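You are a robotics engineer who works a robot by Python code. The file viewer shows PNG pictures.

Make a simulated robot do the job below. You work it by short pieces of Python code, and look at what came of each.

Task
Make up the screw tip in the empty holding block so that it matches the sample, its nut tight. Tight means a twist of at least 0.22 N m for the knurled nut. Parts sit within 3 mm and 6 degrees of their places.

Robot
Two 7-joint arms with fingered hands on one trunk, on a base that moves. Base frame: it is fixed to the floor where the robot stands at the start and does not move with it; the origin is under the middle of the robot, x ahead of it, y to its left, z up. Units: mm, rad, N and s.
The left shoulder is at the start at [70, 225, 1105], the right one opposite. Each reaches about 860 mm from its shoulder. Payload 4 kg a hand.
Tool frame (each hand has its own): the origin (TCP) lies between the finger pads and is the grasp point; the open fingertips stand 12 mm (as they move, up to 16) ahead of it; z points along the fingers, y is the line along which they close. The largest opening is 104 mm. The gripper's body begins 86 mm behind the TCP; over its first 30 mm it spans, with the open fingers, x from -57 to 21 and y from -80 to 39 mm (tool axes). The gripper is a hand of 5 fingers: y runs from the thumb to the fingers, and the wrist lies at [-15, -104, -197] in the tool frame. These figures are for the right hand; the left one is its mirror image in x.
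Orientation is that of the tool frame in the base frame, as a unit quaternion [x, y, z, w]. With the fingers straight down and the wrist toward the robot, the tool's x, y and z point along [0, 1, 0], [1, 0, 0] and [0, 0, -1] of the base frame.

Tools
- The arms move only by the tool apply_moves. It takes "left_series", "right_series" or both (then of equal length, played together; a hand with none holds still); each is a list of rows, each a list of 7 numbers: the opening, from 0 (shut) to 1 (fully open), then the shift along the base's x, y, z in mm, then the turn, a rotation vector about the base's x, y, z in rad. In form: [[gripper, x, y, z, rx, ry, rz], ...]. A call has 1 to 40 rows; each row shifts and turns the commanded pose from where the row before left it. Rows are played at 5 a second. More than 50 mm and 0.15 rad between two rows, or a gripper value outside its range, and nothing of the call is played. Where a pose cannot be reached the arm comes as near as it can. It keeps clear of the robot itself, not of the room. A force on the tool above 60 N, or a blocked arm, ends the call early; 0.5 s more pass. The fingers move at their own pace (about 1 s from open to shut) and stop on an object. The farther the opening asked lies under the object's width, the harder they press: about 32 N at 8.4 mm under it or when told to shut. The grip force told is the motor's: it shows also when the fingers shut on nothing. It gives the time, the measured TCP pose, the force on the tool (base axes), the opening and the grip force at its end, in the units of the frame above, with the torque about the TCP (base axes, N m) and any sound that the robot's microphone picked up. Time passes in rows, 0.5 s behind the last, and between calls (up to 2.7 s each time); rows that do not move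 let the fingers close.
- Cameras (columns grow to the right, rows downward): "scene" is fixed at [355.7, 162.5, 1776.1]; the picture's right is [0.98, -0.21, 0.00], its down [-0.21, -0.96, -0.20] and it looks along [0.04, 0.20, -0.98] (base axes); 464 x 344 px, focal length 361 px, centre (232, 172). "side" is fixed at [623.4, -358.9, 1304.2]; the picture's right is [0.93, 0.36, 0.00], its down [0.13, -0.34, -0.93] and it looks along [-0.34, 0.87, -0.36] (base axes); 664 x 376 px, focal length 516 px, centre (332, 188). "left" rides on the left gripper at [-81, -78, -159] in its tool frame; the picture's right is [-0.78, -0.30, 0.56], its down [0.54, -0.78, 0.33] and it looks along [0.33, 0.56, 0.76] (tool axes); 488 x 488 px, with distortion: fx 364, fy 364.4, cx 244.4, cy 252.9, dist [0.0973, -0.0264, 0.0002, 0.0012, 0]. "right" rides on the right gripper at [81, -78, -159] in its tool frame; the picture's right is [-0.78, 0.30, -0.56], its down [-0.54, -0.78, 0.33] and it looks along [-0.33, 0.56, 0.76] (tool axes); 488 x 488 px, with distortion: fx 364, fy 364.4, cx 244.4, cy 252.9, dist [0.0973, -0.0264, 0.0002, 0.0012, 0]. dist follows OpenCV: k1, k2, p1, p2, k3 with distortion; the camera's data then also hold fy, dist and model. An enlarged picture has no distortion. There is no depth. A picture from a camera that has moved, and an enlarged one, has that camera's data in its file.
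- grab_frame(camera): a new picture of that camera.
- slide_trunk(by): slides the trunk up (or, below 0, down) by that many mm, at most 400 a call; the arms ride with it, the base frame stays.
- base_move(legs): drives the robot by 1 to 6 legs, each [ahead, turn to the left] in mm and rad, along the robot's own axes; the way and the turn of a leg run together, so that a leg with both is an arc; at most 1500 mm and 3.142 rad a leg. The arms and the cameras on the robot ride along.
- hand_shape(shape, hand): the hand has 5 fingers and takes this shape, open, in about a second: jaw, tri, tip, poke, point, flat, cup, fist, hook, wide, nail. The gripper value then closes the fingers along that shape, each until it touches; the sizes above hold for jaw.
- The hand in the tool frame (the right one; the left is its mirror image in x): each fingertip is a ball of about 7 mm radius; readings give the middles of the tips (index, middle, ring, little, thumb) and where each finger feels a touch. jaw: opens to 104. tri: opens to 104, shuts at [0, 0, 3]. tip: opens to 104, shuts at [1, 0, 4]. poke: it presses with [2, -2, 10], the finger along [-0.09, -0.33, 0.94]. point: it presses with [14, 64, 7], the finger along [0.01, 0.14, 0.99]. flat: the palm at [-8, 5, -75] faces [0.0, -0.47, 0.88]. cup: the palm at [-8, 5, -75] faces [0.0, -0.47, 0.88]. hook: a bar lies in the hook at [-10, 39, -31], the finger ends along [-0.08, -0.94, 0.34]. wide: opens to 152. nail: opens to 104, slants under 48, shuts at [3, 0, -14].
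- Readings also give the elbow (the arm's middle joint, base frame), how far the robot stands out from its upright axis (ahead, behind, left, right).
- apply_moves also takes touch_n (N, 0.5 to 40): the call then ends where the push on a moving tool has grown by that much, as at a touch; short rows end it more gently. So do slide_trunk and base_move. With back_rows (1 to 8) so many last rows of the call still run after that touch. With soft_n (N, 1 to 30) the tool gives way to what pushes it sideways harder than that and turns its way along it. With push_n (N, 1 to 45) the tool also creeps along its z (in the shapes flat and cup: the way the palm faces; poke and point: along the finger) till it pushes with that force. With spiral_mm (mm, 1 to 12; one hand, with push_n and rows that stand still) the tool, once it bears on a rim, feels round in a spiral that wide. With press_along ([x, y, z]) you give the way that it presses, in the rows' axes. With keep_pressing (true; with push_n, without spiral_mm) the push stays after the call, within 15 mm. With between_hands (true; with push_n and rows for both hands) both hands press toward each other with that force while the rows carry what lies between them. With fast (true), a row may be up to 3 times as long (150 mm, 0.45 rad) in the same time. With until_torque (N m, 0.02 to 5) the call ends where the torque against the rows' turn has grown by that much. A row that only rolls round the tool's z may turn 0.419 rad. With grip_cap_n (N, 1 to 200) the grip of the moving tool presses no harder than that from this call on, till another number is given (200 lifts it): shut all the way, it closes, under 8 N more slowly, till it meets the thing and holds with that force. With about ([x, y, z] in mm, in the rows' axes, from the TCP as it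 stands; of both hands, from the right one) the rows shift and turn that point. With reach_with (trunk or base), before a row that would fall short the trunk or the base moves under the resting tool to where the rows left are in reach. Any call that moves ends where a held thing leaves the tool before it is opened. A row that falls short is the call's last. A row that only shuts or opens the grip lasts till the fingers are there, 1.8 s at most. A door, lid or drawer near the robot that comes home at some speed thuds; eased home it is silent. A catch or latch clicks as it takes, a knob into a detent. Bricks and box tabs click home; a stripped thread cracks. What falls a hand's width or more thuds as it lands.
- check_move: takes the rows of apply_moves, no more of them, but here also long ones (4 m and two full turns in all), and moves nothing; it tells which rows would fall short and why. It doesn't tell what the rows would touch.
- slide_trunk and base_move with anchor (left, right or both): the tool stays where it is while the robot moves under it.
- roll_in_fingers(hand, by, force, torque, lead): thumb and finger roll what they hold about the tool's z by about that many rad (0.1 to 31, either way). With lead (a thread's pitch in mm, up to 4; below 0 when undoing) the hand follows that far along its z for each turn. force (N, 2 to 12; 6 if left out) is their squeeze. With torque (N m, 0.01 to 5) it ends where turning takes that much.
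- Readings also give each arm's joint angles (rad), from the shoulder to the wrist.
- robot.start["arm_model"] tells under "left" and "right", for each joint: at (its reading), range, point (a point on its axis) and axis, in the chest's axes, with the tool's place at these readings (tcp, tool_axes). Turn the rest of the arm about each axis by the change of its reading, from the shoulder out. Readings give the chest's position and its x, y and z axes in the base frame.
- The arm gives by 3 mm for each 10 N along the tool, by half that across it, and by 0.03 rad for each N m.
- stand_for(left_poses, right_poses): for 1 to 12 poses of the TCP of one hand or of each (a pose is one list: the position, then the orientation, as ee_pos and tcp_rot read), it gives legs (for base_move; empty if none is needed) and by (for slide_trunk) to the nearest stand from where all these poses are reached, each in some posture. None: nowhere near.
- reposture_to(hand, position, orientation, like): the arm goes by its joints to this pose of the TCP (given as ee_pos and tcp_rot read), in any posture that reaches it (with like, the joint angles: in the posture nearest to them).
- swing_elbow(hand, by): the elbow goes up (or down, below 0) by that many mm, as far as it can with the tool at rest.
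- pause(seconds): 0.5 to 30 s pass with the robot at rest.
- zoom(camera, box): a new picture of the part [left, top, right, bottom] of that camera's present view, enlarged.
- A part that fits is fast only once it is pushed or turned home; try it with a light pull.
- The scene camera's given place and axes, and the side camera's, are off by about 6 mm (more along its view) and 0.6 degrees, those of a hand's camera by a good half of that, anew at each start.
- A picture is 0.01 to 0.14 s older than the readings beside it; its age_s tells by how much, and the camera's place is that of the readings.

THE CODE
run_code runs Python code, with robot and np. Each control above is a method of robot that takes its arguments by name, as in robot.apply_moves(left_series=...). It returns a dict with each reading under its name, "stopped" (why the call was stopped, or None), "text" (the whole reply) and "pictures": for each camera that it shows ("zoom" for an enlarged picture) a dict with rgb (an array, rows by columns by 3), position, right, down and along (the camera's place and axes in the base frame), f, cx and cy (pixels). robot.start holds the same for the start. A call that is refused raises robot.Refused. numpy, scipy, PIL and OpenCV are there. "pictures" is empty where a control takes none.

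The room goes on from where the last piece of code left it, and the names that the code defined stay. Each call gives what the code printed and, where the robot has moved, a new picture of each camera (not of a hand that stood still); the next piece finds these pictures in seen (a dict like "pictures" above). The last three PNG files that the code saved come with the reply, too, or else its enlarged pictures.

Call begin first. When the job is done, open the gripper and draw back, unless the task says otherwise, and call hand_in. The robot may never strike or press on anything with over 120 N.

Request:
begin()

```text
The code runs in /workdir/runs/start0.
time: 0.0
left_ee_pos: [416.2, 448.5, 1128.6]
left_tcp_rot: [0.707, 0.707, 0.001, 0.001]
left_force: [-0.5, -0.9, 0.5]
left_torque: [0.0, 0.02, 0.01]
left_grip_width: 103.6
left_grasp_force: 0.0
left_shape: jaw
left_fingertips: [[-6.4, 58.1, 2.8], [11.6, 59.0, 4.1], [28.1, 60.5, 0.2], [42.8, 56.8, -19.5], [0.1, -58.6, 1.9]]
left_joint angles: [0.213, 1.63, 0.49, 1.906, 1.641, -1.607, 0.361]
left_elbow: [80.6, 554.3, 1135.5]
right_ee_pos: [437.8, 50.5, 1174.7]
right_tcp_rot: [0.708, 0.707, 0.0, 0.0]
right_force: [-0.4, 0.7, 0.2]
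right_torque: [0.0, -0.02, -0.02]
right_grip_width: 103.5
right_grasp_force: 0.0
right_shape: jaw
right_fingertips: [[6.4, 57.6, 2.6], [-11.1, 59.3, 3.3], [-28.4, 59.4, 0.4], [-43.0, 56.3, -18.4], [-0.1, -59.2, 1.9]]
right_joint angles: [1.967, 0.11, -1.117, 1.682, 1.349, -2.011, 1.466]
right_elbow: [371.1, -242.3, 1240.1]
trunk travel left (down, up): [-600.0, 340.0]
robot x, y, heading: [2.3, 2.1, -0.004]
stands out: [514.0, 270.0, 618.0, 308.0]
chest position: [0.5, -0.4, 1104.1]
chest axes: [[1.0, 0.0, -0.0002], [0.0, 1.0, -0.0002], [0.0002, 0.0002, 1.0]]
at 0 s; pictures: scene, right, left, side
```

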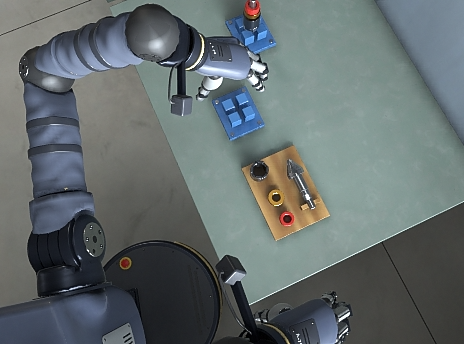

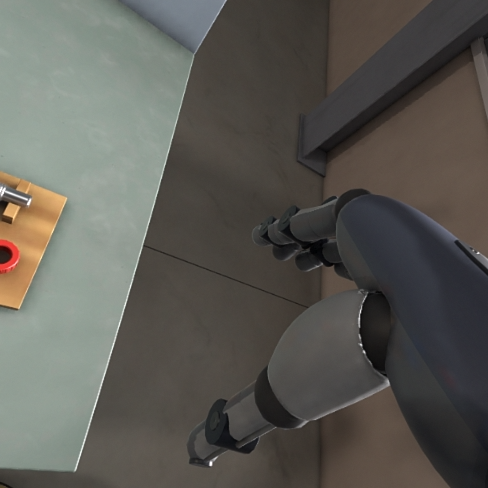

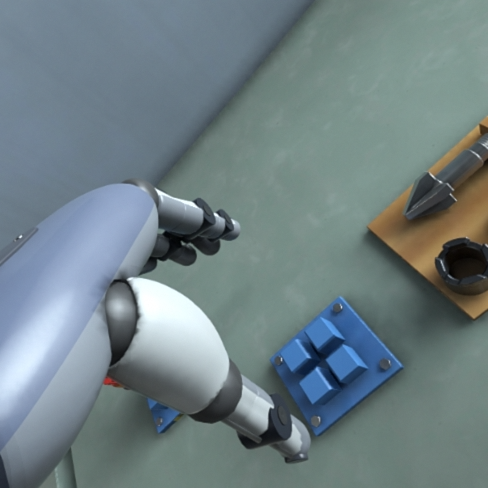

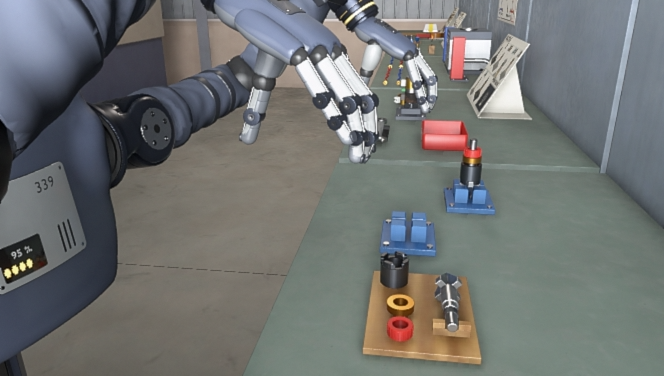

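```python
from PIL import Image
import os
def save(p, name):
    Image.fromarray(np.asarray(p['rgb']).astype(np.uint8)).save(name)
r=robot.zoom(camera='side', box=[430,125,510,225]); save(r['pictures']['zoom'],'a.png'); print({k:v for k,v in r['pictures']['zoom'].items() if k!='rgb'}, r['pictures']['zoom']['rgb'].shape)
r=robot.zoom(camera='side', box=[350,240,490,370]); save(r['pictures']['zoom'],'b.png')
r=robot.zoom(camera='scene', box=[230,135,340,245]); save(r['pictures']['zoom'],'c.png')
print(robot.start.keys())
print(robot.start['arm_model'])
for k,p in robot.start['pictures'].items(): print(k,{a:b for a,b in p.items() if a!='rgb'})
```

```text
{'position': array([ 623.4, -358.9, 1304.2]), 'right': array([0.9332, 0.3593, 0.    ]), 'down': array([ 0.1294, -0.336 , -0.9329]), 'along': array([-0.3352,  0.8706, -0.36  ]), 'f': 1942.1, 'cx': -186.9, 'cy': 236.9, 'age_s': 0.044} (376, 664, 3)
dict_keys(['stopped', 'text', 'time', 'left_ee_pos', 'left_tcp_rot', 'left_force', 'left_torque', 'left_grip_width', 'left_grasp_force', 'left_shape', 'left_fingertips', 'left_joint angles', 'left_elbow', 'right_ee_pos', 'right_tcp_rot', 'right_force', 'right_torque', 'right_grip_width', 'right_grasp_force', 'right_shape', 'right_fingertips', 'right_joint angles', 'right_elbow', 'trunk travel left (down, up)', 'robot x, y, heading', 'stands out', 'chest position', 'chest axes', 'pictures', 'arm_model'])
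{'left': {'at': [0.2131, 1.63014, 0.49026, 1.9052, 1.64078, -1.60675, 0.36146], 'range': [[-1.15192, 2.96706], [-0.40143, 2.56563], [-2.56563, 2.56563], [0.03491, 2.51327], [-2.86234, 2.86234], [-2.00713, 2.00713], [-3.00197, 3.00197]], 'point': [[69.8, 154.8, 0.1], [69.8, 224.8, 0.1], [68.6, 323.6, 5.9], [81.0, 553.6, 32.2], [157.6, 537.2, 96.2], [310.3, 462.5, 220.9], [343.4, 462.5, 176.9]], 'axis': [[0.0, -1.0, -0.0002], [0.9773, 0.0, 0.2117], [0.0125, -0.9982, -0.0581], [0.6466, 0.0524, -0.761], [-0.7246, 0.354, -0.5913], [-0.2831, -0.9351, -0.213], [-0.6019, 0.0004, 0.7985]], 'slides': [False, False, False, False, False, False, False], 'tcp': [414.8, 447.5, 23.6], 'tool_axes': [[0.0008, 1.0, 0.0001], [1.0, -0.0008, 0.0001], [0.0001, 0.0001, -1.0]]}, 'right': {'at': [1.96699, 0.10961, -1.11649, 1.68232, 1.34879, -2.0101, 1.46555], 'range': [[-1.15192, 2.96706], [-0.40143, 2.56563], [-2.56563, 2.56563], [0.03491, 2.51327], [-2.86234, 2.86234], [-2.00713, 2.00713], [-3.00197, 3.00197]], 'point': [[69.8, -155.2, 0.0], [69.8, -225.2, 0.0], [160.6, -236.1, 38.0], [370.8, -243.5, 135.5], [371.0, -154.4, 183.6], [333.0, 35.2, 267.3], [366.1, 35.3, 223.4]], 'axis': [[0.0, -1.0, -0.0002], [0.3861, 0.0002, -0.9225], [0.9169, -0.1095, 0.3837], [-0.3912, -0.4364, 0.8103], [-0.1804, 0.8997, 0.3974], [0.7942, -0.1051, 0.5985], [0.6019, 0.0008, -0.7986]], 'slides': [False, False, False, False, False, False, False], 'tcp': [437.4, 50.4, 70.1], 'tool_axes': [[-0.0004, 1.0, 0.0007], [1.0, 0.0004, 0.0001], [0.0001, 0.0007, -1.0]]}}
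scene {'position': array([ 355.7,  162.5, 1776.1]), 'right': array([ 0.9772, -0.2121,  0.    ]), 'down': array([-0.2078, -0.9572, -0.2016]), 'along': array([ 0.0428,  0.197 , -0.9795]), 'f': 361.3, 'cx': 232.0, 'cy': 172.0, 'age_s': 0.028}
right {'position': array([ 359.1,  130.9, 1332.4]), 'right': array([ 0.2961, -0.7765,  0.5562]), 'down': array([-0.7777, -0.5341, -0.3316]), 'along': array([ 0.5545, -0.3344, -0.762 ]), 'f': 364.0, 'cx': 244.4, 'cy': 252.9, 'fy': 364.4, 'dist': array([ 0.0973, -0.0264,  0.0002,  0.0012,  0.    ]), 'model': 'radial', 'age_s': 0.041}
left {'position': array([ 335.6,  366.3, 1285.7]), 'right': array([-0.2954, -0.7771, -0.5558]), 'down': array([-0.7776,  0.5336, -0.3327]), 'along': array([ 0.5551,  0.3338, -0.7618]), 'f': 364.0, 'cx': 244.4, 'cy': 252.9, 'fy': 364.4, 'dist': array([ 0.0973, -0.0264,  0.0002,  0.0012,  0.    ]), 'model': 'radial', 'age_s': 0.056}
side {'position': array([ 623.4, -358.9, 1304.2]), 'right': array([0.9332, 0.3593, 0.    ]), 'down': array([ 0.1294, -0.336 , -0.9329]), 'along': array([-0.3352,  0.8706, -0.36  ]), 'f': 516.5, 'cx': 332.0, 'cy': 188.0, 'age_s': 0.044}
at 0 s; pictures: a.png, b.png, c.png
```

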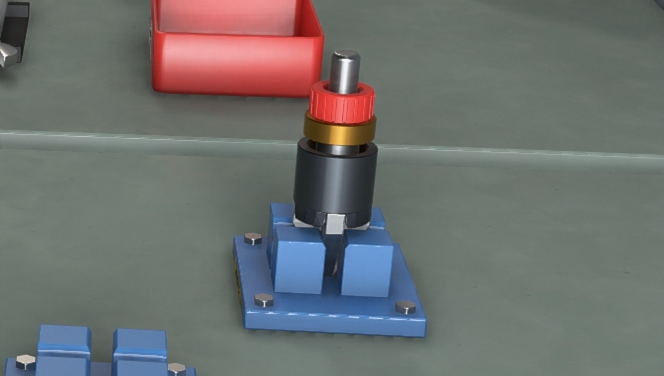

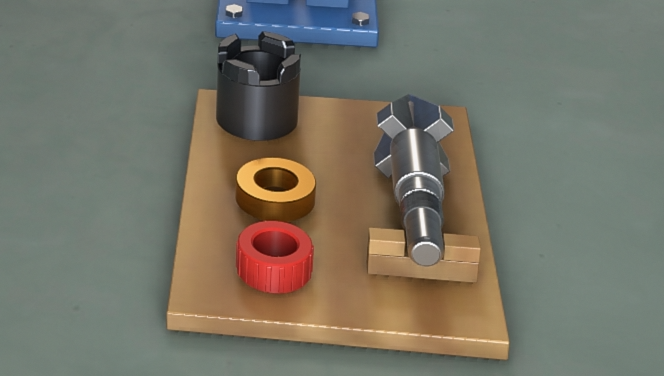

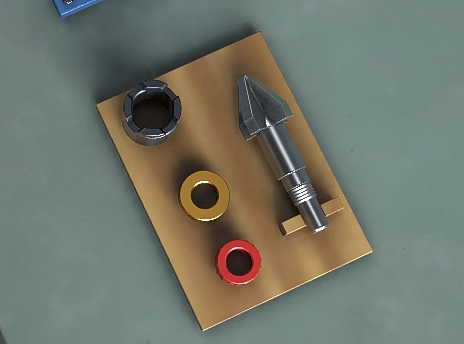

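```python
def Z(cam, box, name):
    r=robot.zoom(camera=cam, box=box); p=r['pictures']['zoom']; save(p,name); return p
z1=Z('side',[440,135,500,200],'a.png')
z2=Z('scene',[215,0,290,60],'b.png')
z3=Z('left',[260,280,420,440],'c.png')
```

```text
at 0 s; pictures: a.png, b.png, c.png
```

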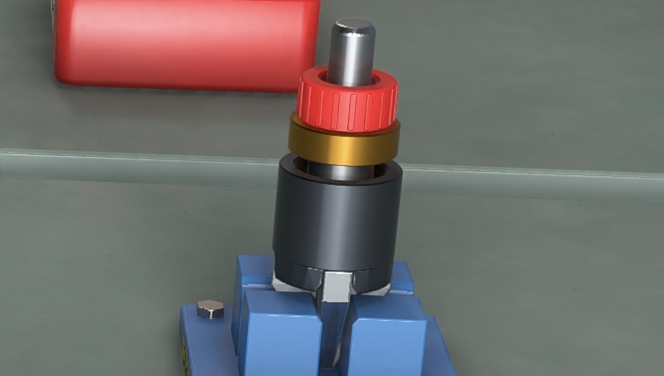

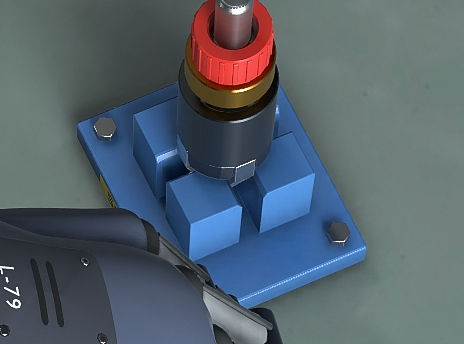

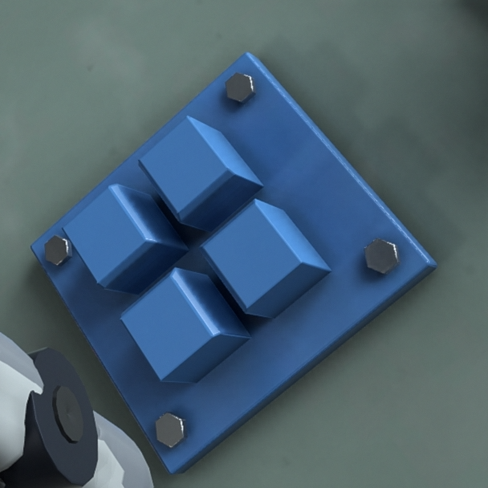

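```python
z4=Z('left',[368,120,488,320],'a.png')
z5=Z('side',[365,200,455,270],'b.png')
z6=Z('scene',[200,80,275,145],'c.png')
```

```text
at 0 s; pictures: a.png, b.png, c.png
```

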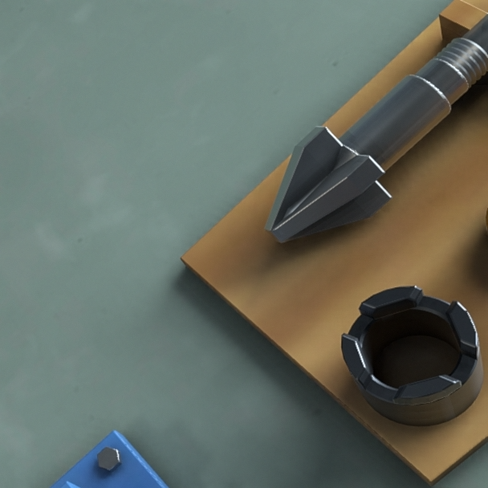

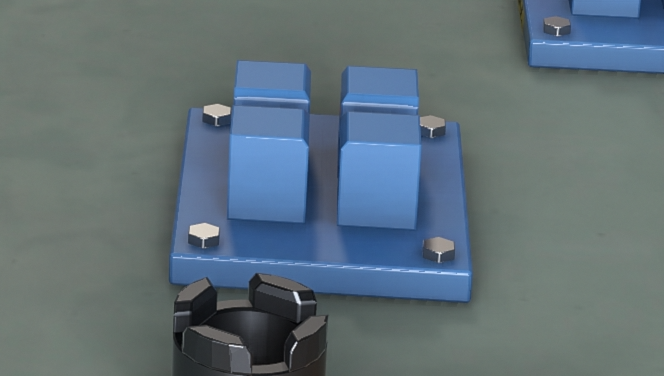

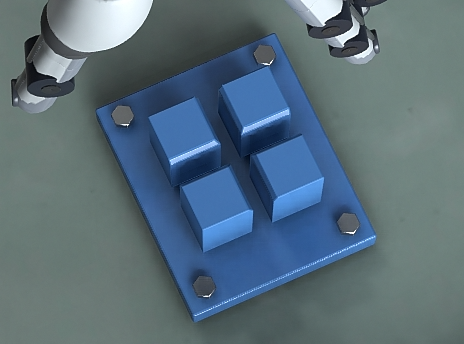

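```python
import cv2
from scipy.spatial.transform import Rotation as Rot
from scipy.optimize import least_squares
np.set_printoptions(precision=2, suppress=True, linewidth=150)
def ray(p,u,v):
    if 'dist' in p and p.get('dist') is not None:
        K=np.array([[p['f'],0,p['cx']],[0,p.get('fy',p['f']),p['cy']],[0,0,1]])
        x,y=cv2.undistortPoints(np.array([[[u,v]]],float),K,np.array(p['dist'],float))[0,0]
    else:
        x=(u-p['cx'])/p['f']; y=(v-p['cy'])/p.get('fy',p['f'])
    d=np.array(p['along'])+x*np.array(p['right'])+y*np.array(p['down'])
    return np.array(p['position'],float), d/np.linalg.norm(d)
def proj(p,X):
    X=np.atleast_2d(np.array(X,float))-np.array(p['position'])
    z=X@p['along']; x=X@p['right']/z; y=X@p['down']/z
    if 'dist' in p and p.get('dist') is not None:
        k1,k2,p1,p2,k3=p['dist']; r2=x*x+y*y; s=1+k1*r2+k2*r2**2+k3*r2**3
        x,y=x*s+2*p1*x*y+p2*(r2+2*x*x), y*s+p1*(r2+2*y*y)+2*p2*x*y
    return np.stack([p['cx']+p['f']*x,p['cy']+p.get('fy',p['f'])*y],1)
def tri(*obs):
    A=np.zeros((3,3));b=np.zeros(3);rs=[]
    for p,u,v in obs:
        o,d=ray(p,u,v);M=np.eye(3)-np.outer(d,d);A+=M;b+=M@o;rs.append((o,M))
    X=np.linalg.solve(A,b)
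    return X,np.array([np.linalg.norm(M@(X-o)) for o,M in rs])
def onz(p,u,v,z):
    o,d=ray(p,u,v); return o+d*(z-o[2])/d[2]
for a,b,c in [((169,430),(123,116),(216,113)),((56,249),(264,54),(432,124)),((239,87),(348,222),(439,247)),((381,256),(204,286),(204,233))]:
    print(tri((z3,*a),(z6,*b),(z5,*c)), tri((z6,*b),(z5,*c))[0], tri((z3,*a),(z5,*c))[0])
z7=Z('side',[350,240,490,370],'a.png')
z8=Z('scene',[230,135,340,245],'b.png')
z9=Z('right',[0,160,120,320],'c.png')
for n,a,b in [('gold',(276,178),(205,195)),('red',(275,241),(239,261)),('black',(258,55),(152,108)),('end',(426,252),(319,229)),('bNN',(167,312),(203,328)),('bPN',(508,341),(373,251)),('bPP',(466,107),(259,32)),('bNP',(198,90),(96,104))]:
    print(n,tri((z7,*a),(z8,*b)))
```

```text
(array([395.68, 535.82, 880.97]), array([1.28, 0.64, 1.13])) [396.41 535.11 881.67] [395.49 536.55 880.66]
(array([471.14, 552.68, 881.6 ]), array([1.54, 0.66, 1.17])) [471.89 551.98 882.59] [470.87 553.18 881.39]
(array([492.09, 458.14, 881.83]), array([1.62, 1.14, 1.21])) [492.85 456.79 883.3 ] [491.77 459.08 881.56]
(array([416.84, 441.28, 881.37]), array([1.23, 1.05, 1.62])) [417.54 440.33 882.31] [416.91 442.16 881.15]
gold (array([488.93, 255.3 , 892.62]), array([1.55, 1.55]))
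red (array([502.01, 199.34, 897.02]), array([1.73, 1.73]))
black (array([460.53, 327.35, 917.73]), array([1.03, 1.03]))
end (array([567.61, 209.78, 901.2 ]), array([1.44, 1.44]))
bNN (array([465.07, 155.75, 879.73]), array([2.03, 2.03]))
bPN (array([607.93, 184.69, 884.19]), array([0.58, 0.58]))
bPP (array([565.42, 377.97, 880.37]), array([0.92, 0.92]))
bNP (array([421.99, 348.21, 877.09]), array([1.41, 1.41]))
at 0 s; pictures: a.png, b.png, c.png
```

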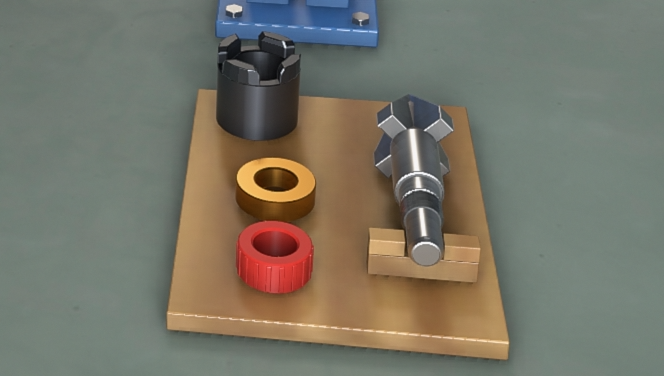

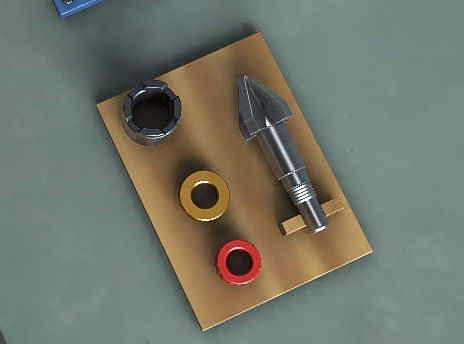

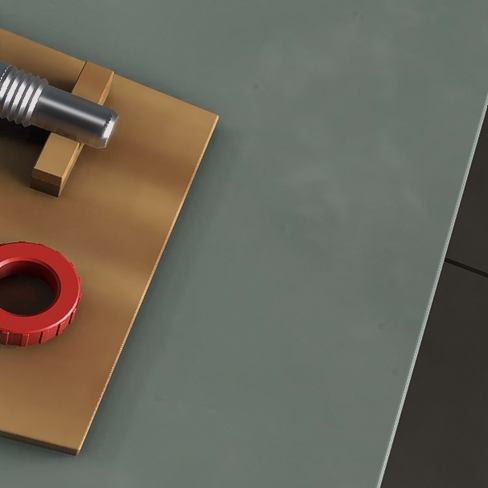

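```python
print('sample top',tri((z1,354,22),(z2,234,3)))
print('sample bolt',tri((z1,210,307),(z2,105,128)))
print('fin',tri((z1,337,287),(z2,245,172)))
sc=robot.start['pictures']['scene']
for uv in [(140,68),(248,305),(464,203),(350,0),(464,165),(115,0)]:
    print(uv,onz(sc,*uv,867))
print('post top',tri((z6,190,127),(z5,272,74),(z3,161,329)))
print('post corner',tri((z6,180,186),(z5,232,133)))
print('point',tri((z8,245,76),(z4,274,236)))
for a,b in [((0,0),(0,0))]: pass
zz=Z('scene',[275,150,325,215],'a.png')
zz2=Z('right',[0,170,50,220],'b.png')
zz3=Z('side',[425,268,480,340],'c.png')
```

```text
sample top (array([ 525.92,  713.42, 1013.94]), array([0.34, 0.34]))
sample bolt (array([479.03, 754.7 , 883.14]), array([0.67, 0.67]))
fin (array([531.71, 694.5 , 920.  ]), array([0.89, 0.89]))
(140, 68) [211.45 681.97 867.  ]
(248, 305) [363.97  20.36 867.  ]
(464, 203) [950.75 143.05 867.  ]
(350, 0) [829.92 762.8  867.  ]
(464, 165) [984.05 236.44 867.  ]
(115, 0) [175.92 904.75 867.  ]
post top (array([422.13, 512.01, 910.28]), array([3.13, 0.57, 3.06]))
post corner (array([414.94, 486.99, 897.96]), array([0.14, 0.14]))
point (array([543.44, 343.27, 883.31]), array([0.23, 0.23]))
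at 0 s; pictures: a.png, b.png, c.png
```

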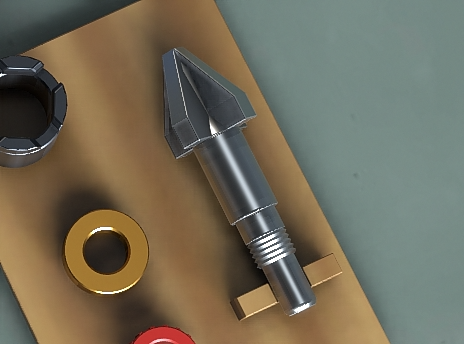

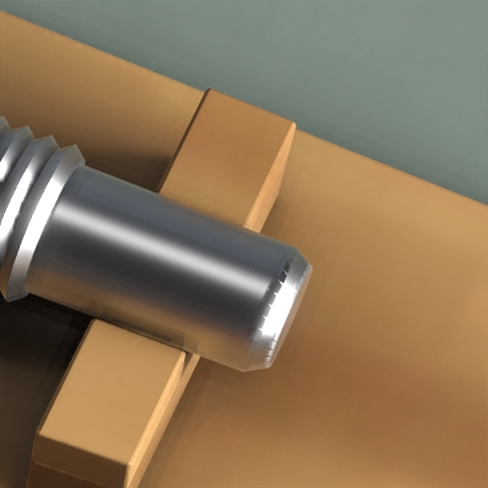

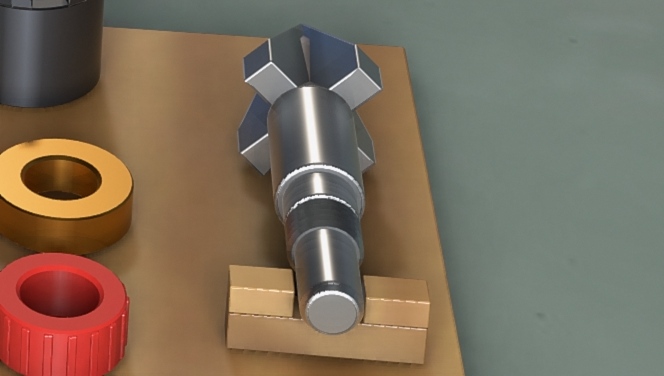

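```python
last=robot.start
def upd(r):
    global last
    if 'left_ee_pos' in r or 'right_ee_pos' in r:
        d=dict(last); d.update(r); last=d
    return r
def pose(h):
    return np.array(last[h+'_ee_pos'],float), Rot.from_quat(last[h+'_tcp_rot'])
def Rdown(yaw_deg):
    return Rot.from_euler('z',yaw_deg,degrees=True)*Rot.from_matrix(np.array([[0,1,0],[1,0,0],[0,0,-1]]).T)
def Raxes(y,z):
    z=np.array(z,float);z/=np.linalg.norm(z);y=np.array(y,float);y-=z*(y@z);y/=np.linalg.norm(y)
    return Rot.from_matrix(np.stack([np.cross(y,z),y,z],1))
grip={'left':1.0,'right':1.0}
def mkrows(h,P=None,R=None,g=None,step=35,rstep=0.11,frm=None,n=None):
    p0,r0=frm if frm else pose(h)
    dp=np.zeros(3) if P is None else np.array(P,float)-p0
    dr=np.zeros(3) if R is None else (R*r0.inv()).as_rotvec()
    if n is None: n=max(1,int(np.ceil(max(np.linalg.norm(dp)/step,np.linalg.norm(dr)/rstep))))
    g=grip[h] if g is None else g
    return [[float(g)]+(dp/n).tolist()+(dr/n).tolist() for _ in range(n)]
def st(h,r=None):
    r=r or last
    p,R=pose(h)
    print(h,'t',last['time'],'stop:',r.get('stopped'),'p',p,'z',R.as_matrix()[:,2].round(3).tolist(),'y',R.as_matrix()[:,1].round(3).tolist(),'F',last[h+'_force'],'T',last[h+'_torque'],'w',last[h+'_grip_width'],'gf',last[h+'_grasp_force'])
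def mv(h,rows,**kw):
    r=upd(robot.apply_moves(**{h+'_series':rows},**kw)); grip[h]=rows[-1][0]; st(h,r); return r
def goto(h,P=None,R=None,g=None,step=35,rstep=0.11,**kw):
    return mv(h,mkrows(h,P,R,g,step,rstep),**kw)
def chk(h,wps):
    rows=[];f=pose(h)
    for P,R in wps:
        rows+=mkrows(h,P,R,frm=f,n=1); f=(np.array(P,float),R)
    r=robot.check_move(**{h+'_series':rows}); print(r['text'])
r=upd(robot.hand_shape(shape='tri',hand='left')); print(r['text'])
chk('left',[([470,330,1060],Rdown(12))])
```

```text
time: 0.9
left_ee_pos: [416.2, 448.5, 1128.6]
left_tcp_rot: [0.707, 0.707, 0.001, 0.001]
left_force: [-0.8, -0.7, -0.3]
left_torque: [0.01, -0.01, -0.01]
left_grip_width: 102.2
left_grasp_force: 0.0
left_shape: tri
left_fingertips: [[-8.1, 58.1, 3.2], [8.7, 59.3, 4.0], [24.4, -7.0, -50.1], [36.1, -8.9, -54.7], [0.1, -58.6, 1.9]]
left_joint angles: [0.213, 1.63, 0.49, 1.906, 1.641, -1.607, 0.361]
left_elbow: [80.6, 554.3, 1135.5]
right_ee_pos: [437.7, 50.6, 1174.7]
right_tcp_rot: [0.708, 0.707, 0.0, 0.0]
right_force: [-0.6, 0.2, -0.4]
right_torque: [-0.01, -0.01, -0.02]
right_grip_width: 103.5
right_grasp_force: 0.0
right_shape: jaw
right_fingertips: [[6.4, 57.6, 2.6], [-11.1, 59.3, 3.3], [-28.4, 59.4, 0.4], [-43.0, 56.3, -18.4], [-0.1, -59.2, 1.9]]
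right_joint angles: [1.967, 0.11, -1.117, 1.682, 1.349, -2.011, 1.466]
right_elbow: [371.1, -242.3, 1240.1]
trunk travel left (down, up): [-600.0, 340.0]
robot x, y, heading: [2.3, 2.1, -0.004]
stands out: [514.0, 270.0, 618.0, 308.0]
chest position: [0.4, -0.4, 1104.1]
chest axes: [[1.0, 0.0, -0.0001], [0.0, 1.0, -0.0002], [0.0001, 0.0002, 1.0]]
every row is in reach
left fingertips at the last pose, as now bent (base frame): [[527.0, 333.0, 1057.0], [525.0, 350.0, 1056.0], [456.0, 352.0, 1110.0], [453.0, 362.0, 1115.0], [411.0, 317.0, 1058.0]]
at 1 s; pictures: scene, side
```

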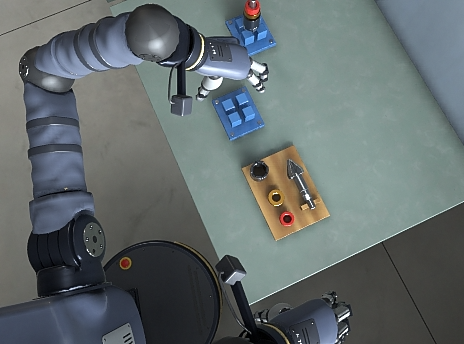

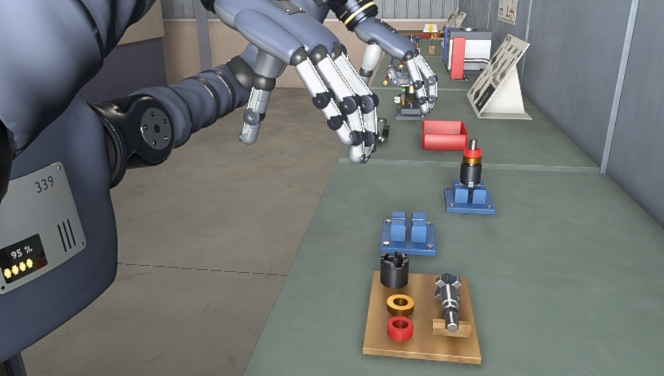

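```python
r=upd(robot.hand_shape(shape='tri',hand='right')); print(r['right_fingertips'])
goto('right',[420,-100,1150],Rdown(10))
views={}
def snap(name,cam='left'):
    r=robot.grab_frame(camera=cam); p=r['pictures'][cam]; p=dict(p); p['tcp']=pose(cam); p['cam']=cam; views[name]=p; return p
def zoomat(cam,X,half,name,fn=None):
    p=robot.grab_frame(camera=cam)['pictures'][cam]
    u,v=proj(p,X)[0]; H,W=p['rgb'].shape[:2]
    hx=half*max(1,W/H); hy=half
    u=np.clip(u,hx,W-hx); v=np.clip(v,hy,H-hy)
    z=dict(robot.zoom(camera=cam,box=[int(round(u-hx)),int(round(v-hy)),int(round(u+hx)),int(round(v+hy))])['pictures']['zoom'])
    if cam in('left','right'): z['tcp']=pose(cam)
    z['cam']=cam; views[name]=z
    if fn: save(z,fn)
    return z
def mount(p):
    P,R=p['tcp']; Ri=R.inv()
    print('mount',Ri.apply(p['position']-P),[Ri.apply(p[k]).round(4).tolist() for k in('right','down','along')])
BL=np.array([444,497,885.])
goto('left',[400,520,1040],Rdown(0))
mount(zoomat('left',BL,100,'B1','a.png'))
goto('left',[430,540,1040],Rdown(-40))
mount(zoomat('left',BL,100,'B2','b.png'))
goto('left',[400,500,1040],Rdown(30))
mount(zoomat('left',BL,100,'B3','c.png'))
```

```text
[[8.7, 57.8, 3.0], [-8.9, 58.1, 4.1], [-25.1, -7.0, -50.2], [-35.9, -8.9, -54.2], [-0.1, -59.2, 1.9]]
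right t 3.8 stop: None p [ 420.3 -102.4 1151.2] z [-0.0, 0.003, -1.0] y [0.985, 0.17, 0.0] F [-0.4, -0.2, -0.9] T [0.01, -0.02, 0.02] w 101.9 gf 0.1
left t 5.2 stop: None p [ 399.8  517.3 1040.5] z [0.003, 0.0, -1.0] y [1.0, 0.0, 0.003] F [-0.1, 0.0, 0.0] T [0.02, 0.01, -0.01] w 102.2 gf 0.1
mount [ -80.7   -79.15 -158.02] [[-0.7762, -0.2987, 0.5553], [0.5348, -0.7784, 0.3287], [0.3341, 0.552, 0.764]]
left t 7.2 stop: None p [ 428.8  541.5 1038.2] z [-0.008, 0.003, -1.0] y [0.768, -0.641, -0.008] F [0.4, -0.2, 1.2] T [-0.02, 0.01, 0.01] w 102.2 gf 0.1
mount [ -81.12  -79.84 -159.03] [[-0.7755, -0.296, 0.5575], [0.5349, -0.7772, 0.3315], [0.3352, 0.5552, 0.7611]]
left t 10.0 stop: None p [ 399.1  500.  1038.3] z [0.001, 0.002, -1.0] y [0.867, 0.498, 0.002] F [0.6, -0.4, 0.3] T [0.02, -0.01, 0.01] w 102.2 gf 0.1
mount [ -81.93  -77.84 -159.32] [[-0.7764, -0.2963, 0.5562], [0.5344, -0.7774, 0.3317], [0.3342, 0.5548, 0.7619]]
at 10 s; pictures: scene, right, left, side, a.png, b.png, c.png
```

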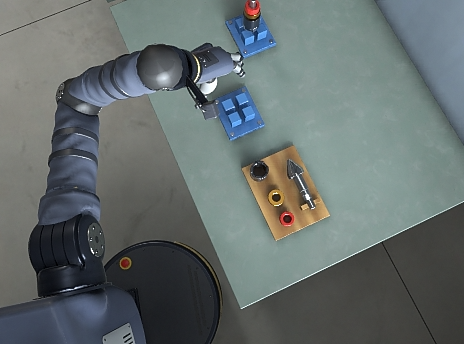

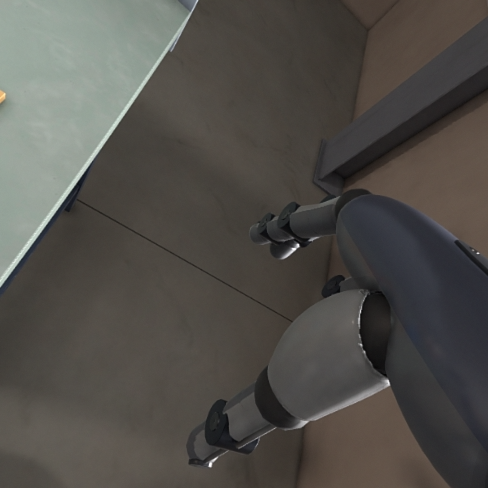

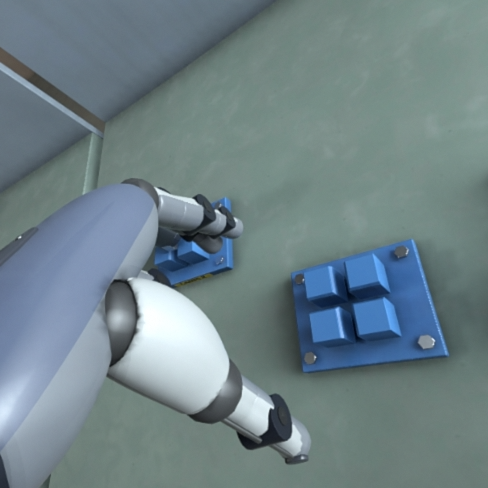

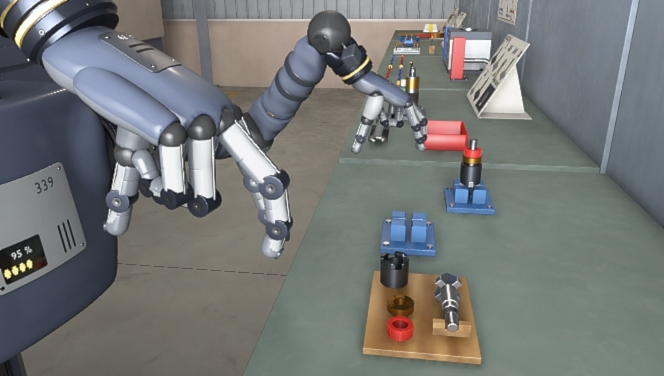

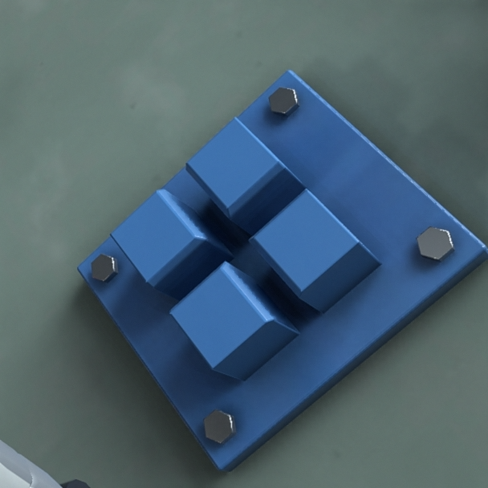

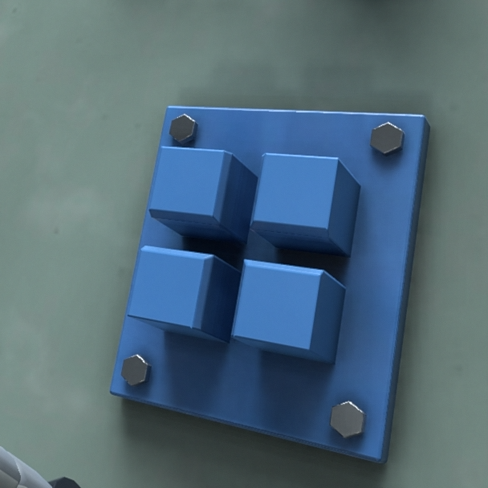

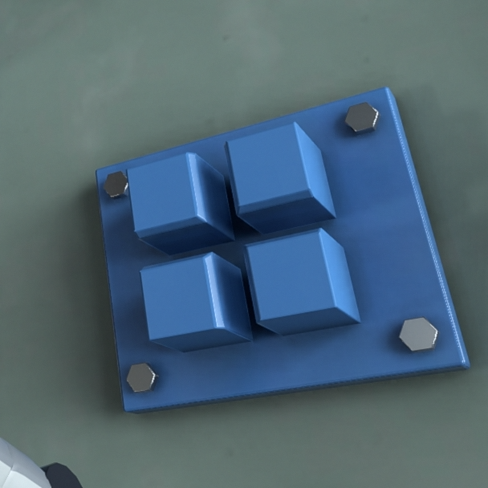

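```python
z3=dict(z3); z3['cam']='left'; views['B0']=z3
for n,z in [('S5',z5),('S6',z6)]:
    z=dict(z); z['cam']='side' if n=='S5' else 'scene'; views[n]=z
obs=[]
def addobs(v,d):
    for k,uv in d.items(): obs.append((v,k,uv))
addobs('B0',dict(NP=(169,430),PP=(56,249),PN=(239,87),NN=(381,256)))
addobs('B1',dict(NP=(218,427),PP=(103,267),PN=(283,100),NN=(435,243)))
addobs('B2',dict(NP=(347,419),PP=(134,370),PN=(182,128),NN=(386,138)))
addobs('B3',dict(NP=(140,377),PP=(116,184),PN=(361,117),NN=(418,333)))
addobs('S5',dict(NP=(216,113),PP=(432,124),PN=(439,247),NN=(204,233)))
addobs('S6',dict(NP=(123,116),PP=(264,54),PN=(348,222),NN=(204,286)))
cal={c:np.zeros(6) for c in('left','right','side','scene')}
def corr(p,c=None):
    c=cal[p['cam']] if c is None else c
    M=np.stack([p['right'],p['down'],p['along']],1); U,_,Vt=np.linalg.svd(M); M=U@Vt
    M2=M@Rot.from_rotvec(c[3:]).as_matrix()
    q=dict(p); q['position']=np.array(p['position'])+M@c[:3]; q['right'],q['down'],q['along']=M2.T
    return q
def bundle(verbose=True):
    names=sorted({k for _,k,_ in obs}); cams=list(cal)
    X0=np.array([tri(*[(views[v],*uv) for v,k2,uv in obs if k2==k])[0] for k in names])
    def res(x):
        C={c:x[6*i:6*i+6] for i,c in enumerate(cams)}; X=x[24:].reshape(-1,3); out=[]
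        cv={v:corr(views[v],C[views[v]['cam']]) for v in {o[0] for o in obs}}
        for v,k,uv in obs:
            p=cv[v]; Xk=X[names.index(k)]; d=(Xk-p['position'])@p['along']
            out+=list((proj(p,Xk)[0]-uv)*d/p['f']/0.25)
        for c in cams:
            s=(3,0.005) if c in('left','right') else (6,0.009)
            out+=list(C[c][:3]/s[0])+list(C[c][3:]/s[1])
        return np.array(out)
    s=least_squares(res,np.r_[np.zeros(24),X0.ravel()],x_scale=np.r_[np.tile([1,1,1,.003,.003,.003],4),np.ones(X0.size)])
    for i,c in enumerate(cams): cal[c]=s.x[6*i:6*i+6]
    pts=dict(zip(names,s.x[24:].reshape(-1,3)))
    cov=np.linalg.inv(s.jac.T@s.jac); sd=np.sqrt(np.diag(cov))
    if verbose:
        for i,c in enumerate(cams): print(c,cal[c][:3],np.degrees(cal[c][3:]),sd[6*i:6*i+3])
        for i,k in enumerate(names): print(k,pts[k],sd[24+3*i:27+3*i])
        e=(s.fun[:2*len(obs)]*0.25).reshape(-1,2)
        for v in sorted({o[0] for o in obs}): print(v,e[[o[0]==v for o in obs]].ravel())
    return pts
pts=bundle()
print(np.mean([pts[k] for k in('NP','PP','PN','NN')],0))
```

```text
left [ 1.56  1.97 -1.32] [ 0.07 -0.25  0.04] [1.63 1.43 2.04]
right [-0.  0. -0.] [ 0.  0. -0.] [3. 3. 3.]
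side [-4.29  3.03 -9.77] [-0.12  0.1   0.15] [3.59 4.22 3.83]
scene [ 2.38  0.5  -0.91] [ 0.08 -0.25 -0.11] [4.54 4.38 3.62]
NN [415.78 444.04 873.17] [0.28 0.28 3.14]
NP [394.22 540.53 872.31] [0.27 0.34 3.31]
PN [492.13 461.29 873.62] [0.27 0.29 3.15]
PP [470.93 557.63 872.98] [0.3  0.33 3.3 ]
B0 [-0.06 -0.05 -0.09  0.14  0.03 -0.   -0.05 -0.02]
B1 [-0.24 -0.48 -0.4  -0.15 -0.47 -0.02 -0.62 -0.16]
B2 [ 0.15  0.23  0.33  0.01  0.27 -0.1   0.18 -0.09]
B3 [ 0.43  0.27  0.21 -0.03  0.16  0.02  0.2   0.46]
S5 [ 0.05 -0.05  0.02 -0.01  0.16  0.01 -0.23  0.05]
S6 [-0.2  -0.16  0.05  0.07 -0.15  0.09  0.31  0.  ]
[443.26 500.87 873.02]
at 10 s; pictures: none, as the robot has not moved
```

```python
def Rhor(yaw,pitch=0):
    # left hand: fingers level at heading yaw, tool x down; pitch>0 lowers the fingers
    a=np.radians(yaw);b=np.radians(pitch)
    return Raxes([-np.sin(a),np.cos(a),0],[np.cos(a)*np.cos(b),np.sin(a)*np.cos(b),-np.sin(b)])
print(Rhor(-32.5).as_matrix())
chk('left',[([420,520,1040],Rdown(0)),([400,520,1010],Rhor(-32.5,30)),([400,530,990],Rhor(-32.5,0)),([443,500,950],Rhor(-32.5,0))])
chk('left',[([555,290,1040],Rdown(12)),([555,290,900],Rdown(12))])
```

```text
[[ 0.    0.54  0.84]
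 [ 0.    0.84 -0.54]
 [-1.    0.   -0.  ]]
every row is in reach
left fingertips at the last pose, as now bent (base frame): [[478.0, 547.0, 960.0], [479.0, 547.0, 943.0], [394.0, 523.0, 927.0], [388.0, 526.0, 916.0], [414.0, 448.0, 952.0]]
every row is in reach
left fingertips at the last pose, as now bent (base frame): [[615.0, 294.0, 899.0], [612.0, 311.0, 898.0], [544.0, 312.0, 957.0], [541.0, 323.0, 963.0], [497.0, 277.0, 900.0]]
at 10 s; pictures: scene, side
```

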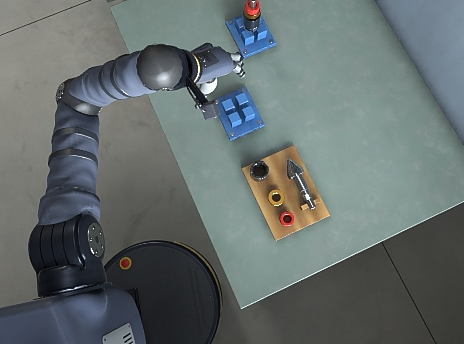

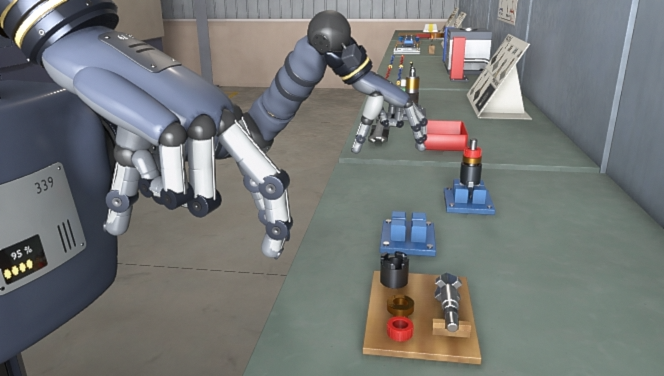

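```python
goto('left',[410,510,1030],Rhor(-32.5,35))
mount(zoomat('left',BL,100,'B4','a.png'))
goto('left',[420,510,1000],Rhor(-32.5,0))
mount(zoomat('left',BL,110,'B5','b.png'))
print(last['left_elbow'],last['left_joint angles'])
```

```text
left t 12.3 stop: None p [ 410.9  509.4 1032.4] z [0.687, -0.441, -0.577] y [0.539, 0.842, -0.002] F [-0.8, 0.2, 0.5] T [0.01, -0.01, 0.0] w 102.2 gf 0.1
mount [ -79.68  -77.82 -159.06] [[-0.7759, -0.2963, 0.557], [0.5357, -0.7757, 0.3337], [0.3332, 0.5572, 0.7605]]
left t 13.9 stop: None p [ 419.6  510.1 1000. ] z [0.845, -0.535, 0.0] y [0.535, 0.845, 0.0] F [-0.4, 1.3, 0.1] T [-0.03, -0.01, -0.03] w 102.2 gf 0.0
mount [ -81.9   -78.29 -159.81] [[-0.7772, -0.2947, 0.556], [0.5336, -0.777, 0.334], [0.3336, 0.5563, 0.7612]]
[106.2, 305.6, 789.6] [0.084, 0.195, 1.166, 2.117, 1.229, -1.23, 0.82]
at 14 s; pictures: scene, left, side, a.png, b.png
```

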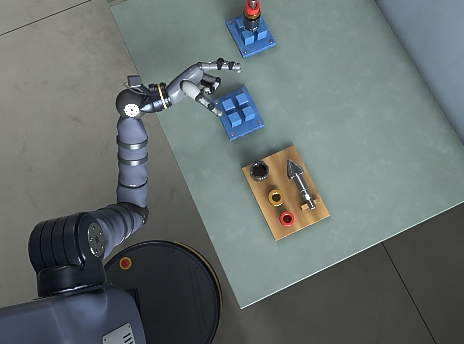

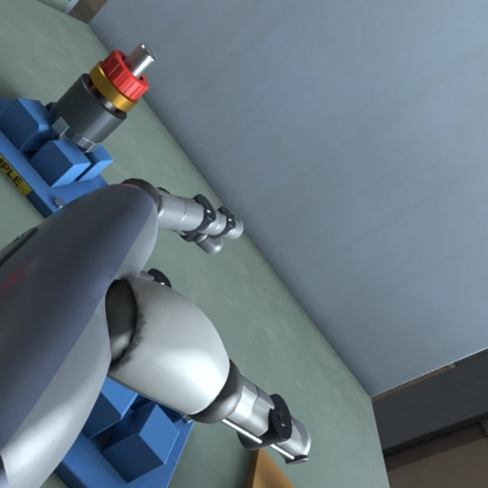

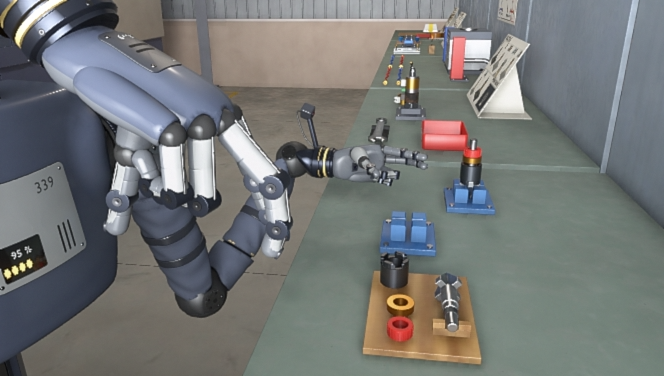

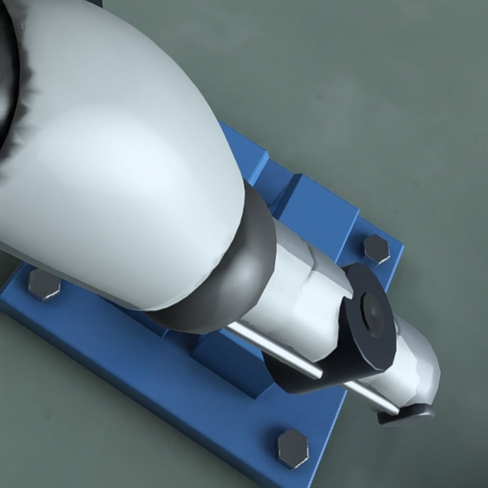

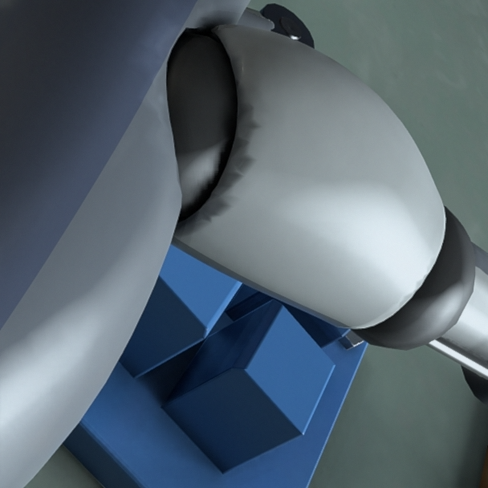

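```python
SA=np.array([526,715,950.])
zoomat('left',SA,90,'SA1','a.png')
goto('left',[370,580,985],Rhor(-32.5,0))
mount(zoomat('left',BL,110,'B6','b.png'))
zoomat('left',SA,90,'SA2','c.png')
print(last['left_elbow'],last['left_joint angles'])
```

```text
left t 14.9 stop: None p [368.5 579.9 986.4] z [0.845, -0.535, 0.0] y [0.535, 0.845, 0.0] F [-0.6, 0.0, 1.0] T [0.05, -0.02, 0.0] w 102.2 gf 0.1
mount [ -78.9   -76.71 -161.05] [[-0.7776, -0.2955, 0.5551], [0.5326, -0.7788, 0.3313], [0.3344, 0.5533, 0.763]]
[78.7, 346.5, 798.4] [0.017, 0.323, 1.337, 1.904, 1.426, -1.299, 0.682]
at 15 s; pictures: scene, left, side, a.png, b.png, c.png
```

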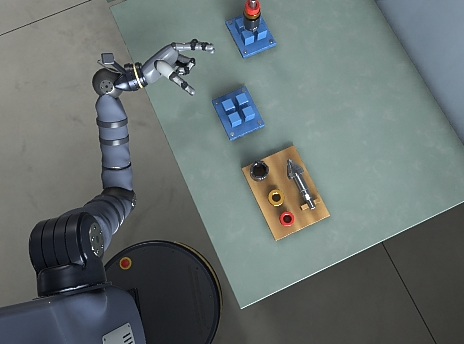

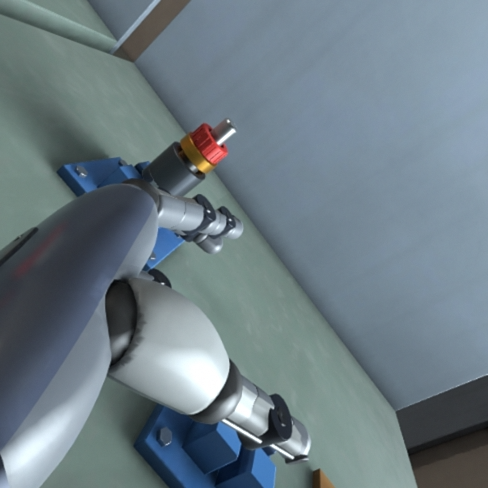

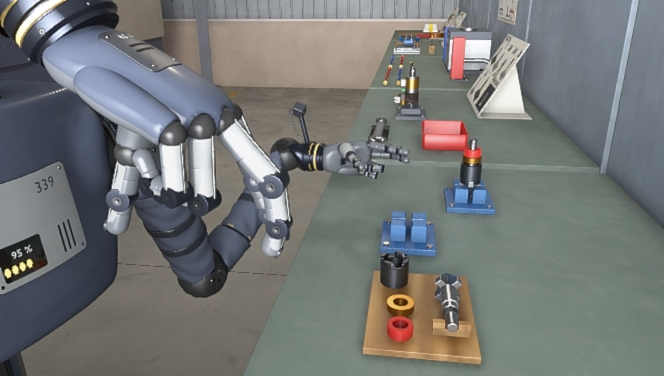

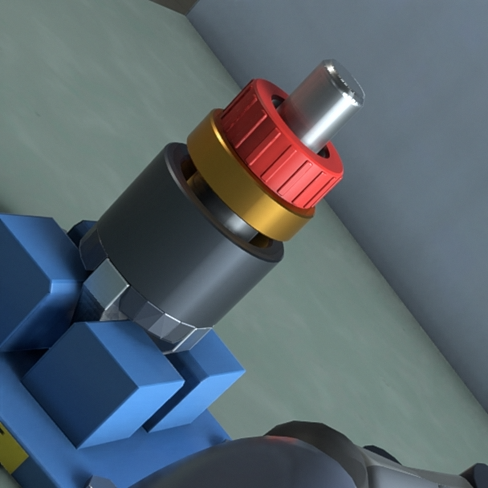

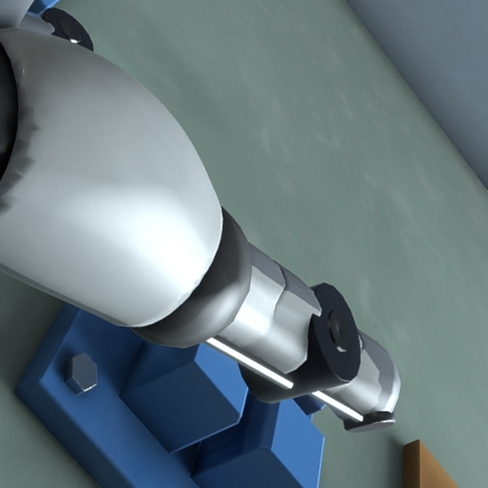

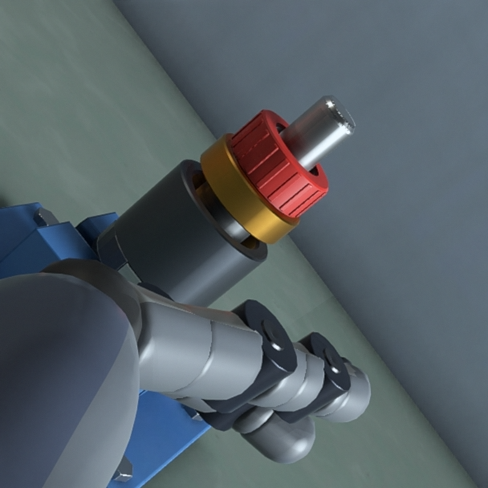

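```python
addobs('B4',dict(NP=(44,283),NN=(293,447),PN=(376,247)))
addobs('B6',dict(NP=(82,370)))
for n,z,c in [('S1',z1,'side'),('S2',z2,'scene')]:
    z=dict(z); z['cam']=c; views[n]=z
addobs('S1',dict(ST=(354,22))); addobs('S2',dict(ST=(234,3))); addobs('SA1',dict(ST=(347,79))); addobs('SA2',dict(ST=(343,112)))
vn={}
def bundle(verbose=True,sp=0.5,sr=0.0012):
    names=sorted({k for _,k,_ in obs}); cams=list(cal)
    key=lambda v:tuple(np.round(views[v]['position'],1))
    hv=sorted({key(o[0]) for o in obs if views[o[0]]['cam'] in('left','right')})
    X0=np.array([tri(*[(views[v],*uv) for v,k2,uv in obs if k2==k])[0] for k in names]); nx=X0.size
    def res(x):
        C={c:x[6*i:6*i+6] for i,c in enumerate(cams)}; X=x[24:24+nx].reshape(-1,3); N=x[24+nx:].reshape(-1,6); out=[]
        cv={v:corr(views[v],C[views[v]['cam']]+(N[hv.index(key(v))] if key(v) in hv else 0)) for v in {o[0] for o in obs}}
        for v,k,uv in obs:
            p=cv[v]; Xk=X[names.index(k)]; d=(Xk-p['position'])@p['along']
            out+=list((proj(p,Xk)[0]-uv)*d/p['f']/0.25)
        for c in cams:
            s=(2.5,0.004) if c in('left','right') else (5,0.008)
            out+=list(C[c][:3]/s[0])+list(C[c][3:]/s[1])
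        out+=list((N[:,:3]/sp).ravel())+list((N[:,3:]/sr).ravel())
        return np.array(out)
    u=[1,1,1,.003,.003,.003]
    s=least_squares(res,np.r_[np.zeros(24),X0.ravel(),np.zeros(6*len(hv))],x_scale=np.r_[np.tile(u,4),np.ones(nx),np.tile(u,len(hv))])
    for i,c in enumerate(cams): cal[c]=s.x[6*i:6*i+6]
    for i,k in enumerate(hv): vn[k]=s.x[24+nx+6*i:30+nx+6*i]
    pts=dict(zip(names,s.x[24:24+nx].reshape(-1,3)))
    cov=np.linalg.inv(s.jac.T@s.jac); sd=np.sqrt(np.diag(cov))
    if verbose:
        print('cost',2*s.cost,'n',2*len(obs)-nx)
        for i,c in enumerate(cams): print(c,cal[c][:3],np.degrees(cal[c][3:]),sd[6*i:6*i+3])
        for i,k in enumerate(names): print(k,pts[k],sd[24+3*i:27+3*i])
        e=(s.fun[:2*len(obs)]*0.25).reshape(-1,2)
        for v in sorted({o[0] for o in obs}): print(v,np.abs(e[[o[0]==v for o in obs]]).max().round(2),vn.get(key(v),np.zeros(6))[:3],end=' | ')
        print()
    return pts
def V(n):
    p=views[n]; return corr(p,cal[p['cam']]+vn.get(tuple(np.round(p['position'],1)),0))
pts=bundle()
print(np.mean([pts[k] for k in('NP','PP','PN','NN')],0))
goto('left',[400,480,1040],Rhor(-32.5,30))
goto('left',[490,330,1040],Rdown(12))
BD=np.array([515,270,895.])
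zoomat('left',BD,130,'D1','a.png')
goto('left',[520,340,1030],Rdown(-45))
zoomat('left',BD,130,'D2','b.png')
```

```text
cost 37.63608999309467 n 49
left [-0.29  1.33  0.35] [-0.27 -0.02 -0.13] [1.02 0.86 1.13]
right [ 0. -0. -0.] [-0. -0. -0.] [2.5 2.5 2.5]
side [ 1.8   1.76 -4.94] [-0.13 -0.23  0.34] [3.1  3.45 3.38]
scene [-0.11 -1.74 -0.11] [ 0.   -0.1  -0.42] [3.69 3.85 3.04]
NN [415.37 445.05 874.04] [0.68 0.59 0.82]
NP [393.44 540.78 873.38] [0.66 0.59 0.79]
PN [491.35 462.6  874.09] [0.71 0.51 0.81]
PP [469.77 558.35 873.45] [0.68 0.55 0.81]
ST [ 524.23  723.7  1004.91] [1.01 0.92 0.74]
B0 0.14 [-0.32 -0.08  0.23] | B1 0.26 [-0.13 -0.06  0.34] | B2 0.14 [ 0.51 -0.02 -0.34] | B3 0.25 [-0.15  0.02 -0.04] | B4 0.38 [ 0.17 -0.3  -0.2 ] | B6 0.09 [ 0.31  0.09 -0.1 ] | S1 0.09 [0. 0. 0.] | S2 0.16 [0. 0. 0.] | S5 0.26 [0. 0. 0.] | S6 0.35 [0. 0. 0.] | SA1 0.1 [-0.4   0.41  0.11] | SA2 0.17 [ 0.31  0.09 -0.1 ] | 
[442.48 501.69 873.74]
left t 16.5 stop: None p [ 401.1  480.5 1037.3] z [0.73, -0.469, -0.498] y [0.54, 0.842, -0.002] F [0.1, 0.5, 0.1] T [0.02, 0.03, 0.02] w 102.2 gf 0.1
left t 19.4 stop: None p [ 491.7  331.7 1041.8] z [0.002, -0.001, -1.0] y [0.978, 0.207, 0.001] F [0.1, -0.2, 0.2] T [-0.01, -0.01, 0.01] w 102.2 gf 0.1
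left t 21.8 stop: None p [ 519.1  337.8 1029.5] z [0.003, -0.001, -1.0] y [0.703, -0.711, 0.003] F [-0.5, 0.3, -0.2] T [-0.04, -0.01, -0.02] w 102.2 gf 0.0
at 22 s; pictures: scene, left, side, a.png, b.png
```

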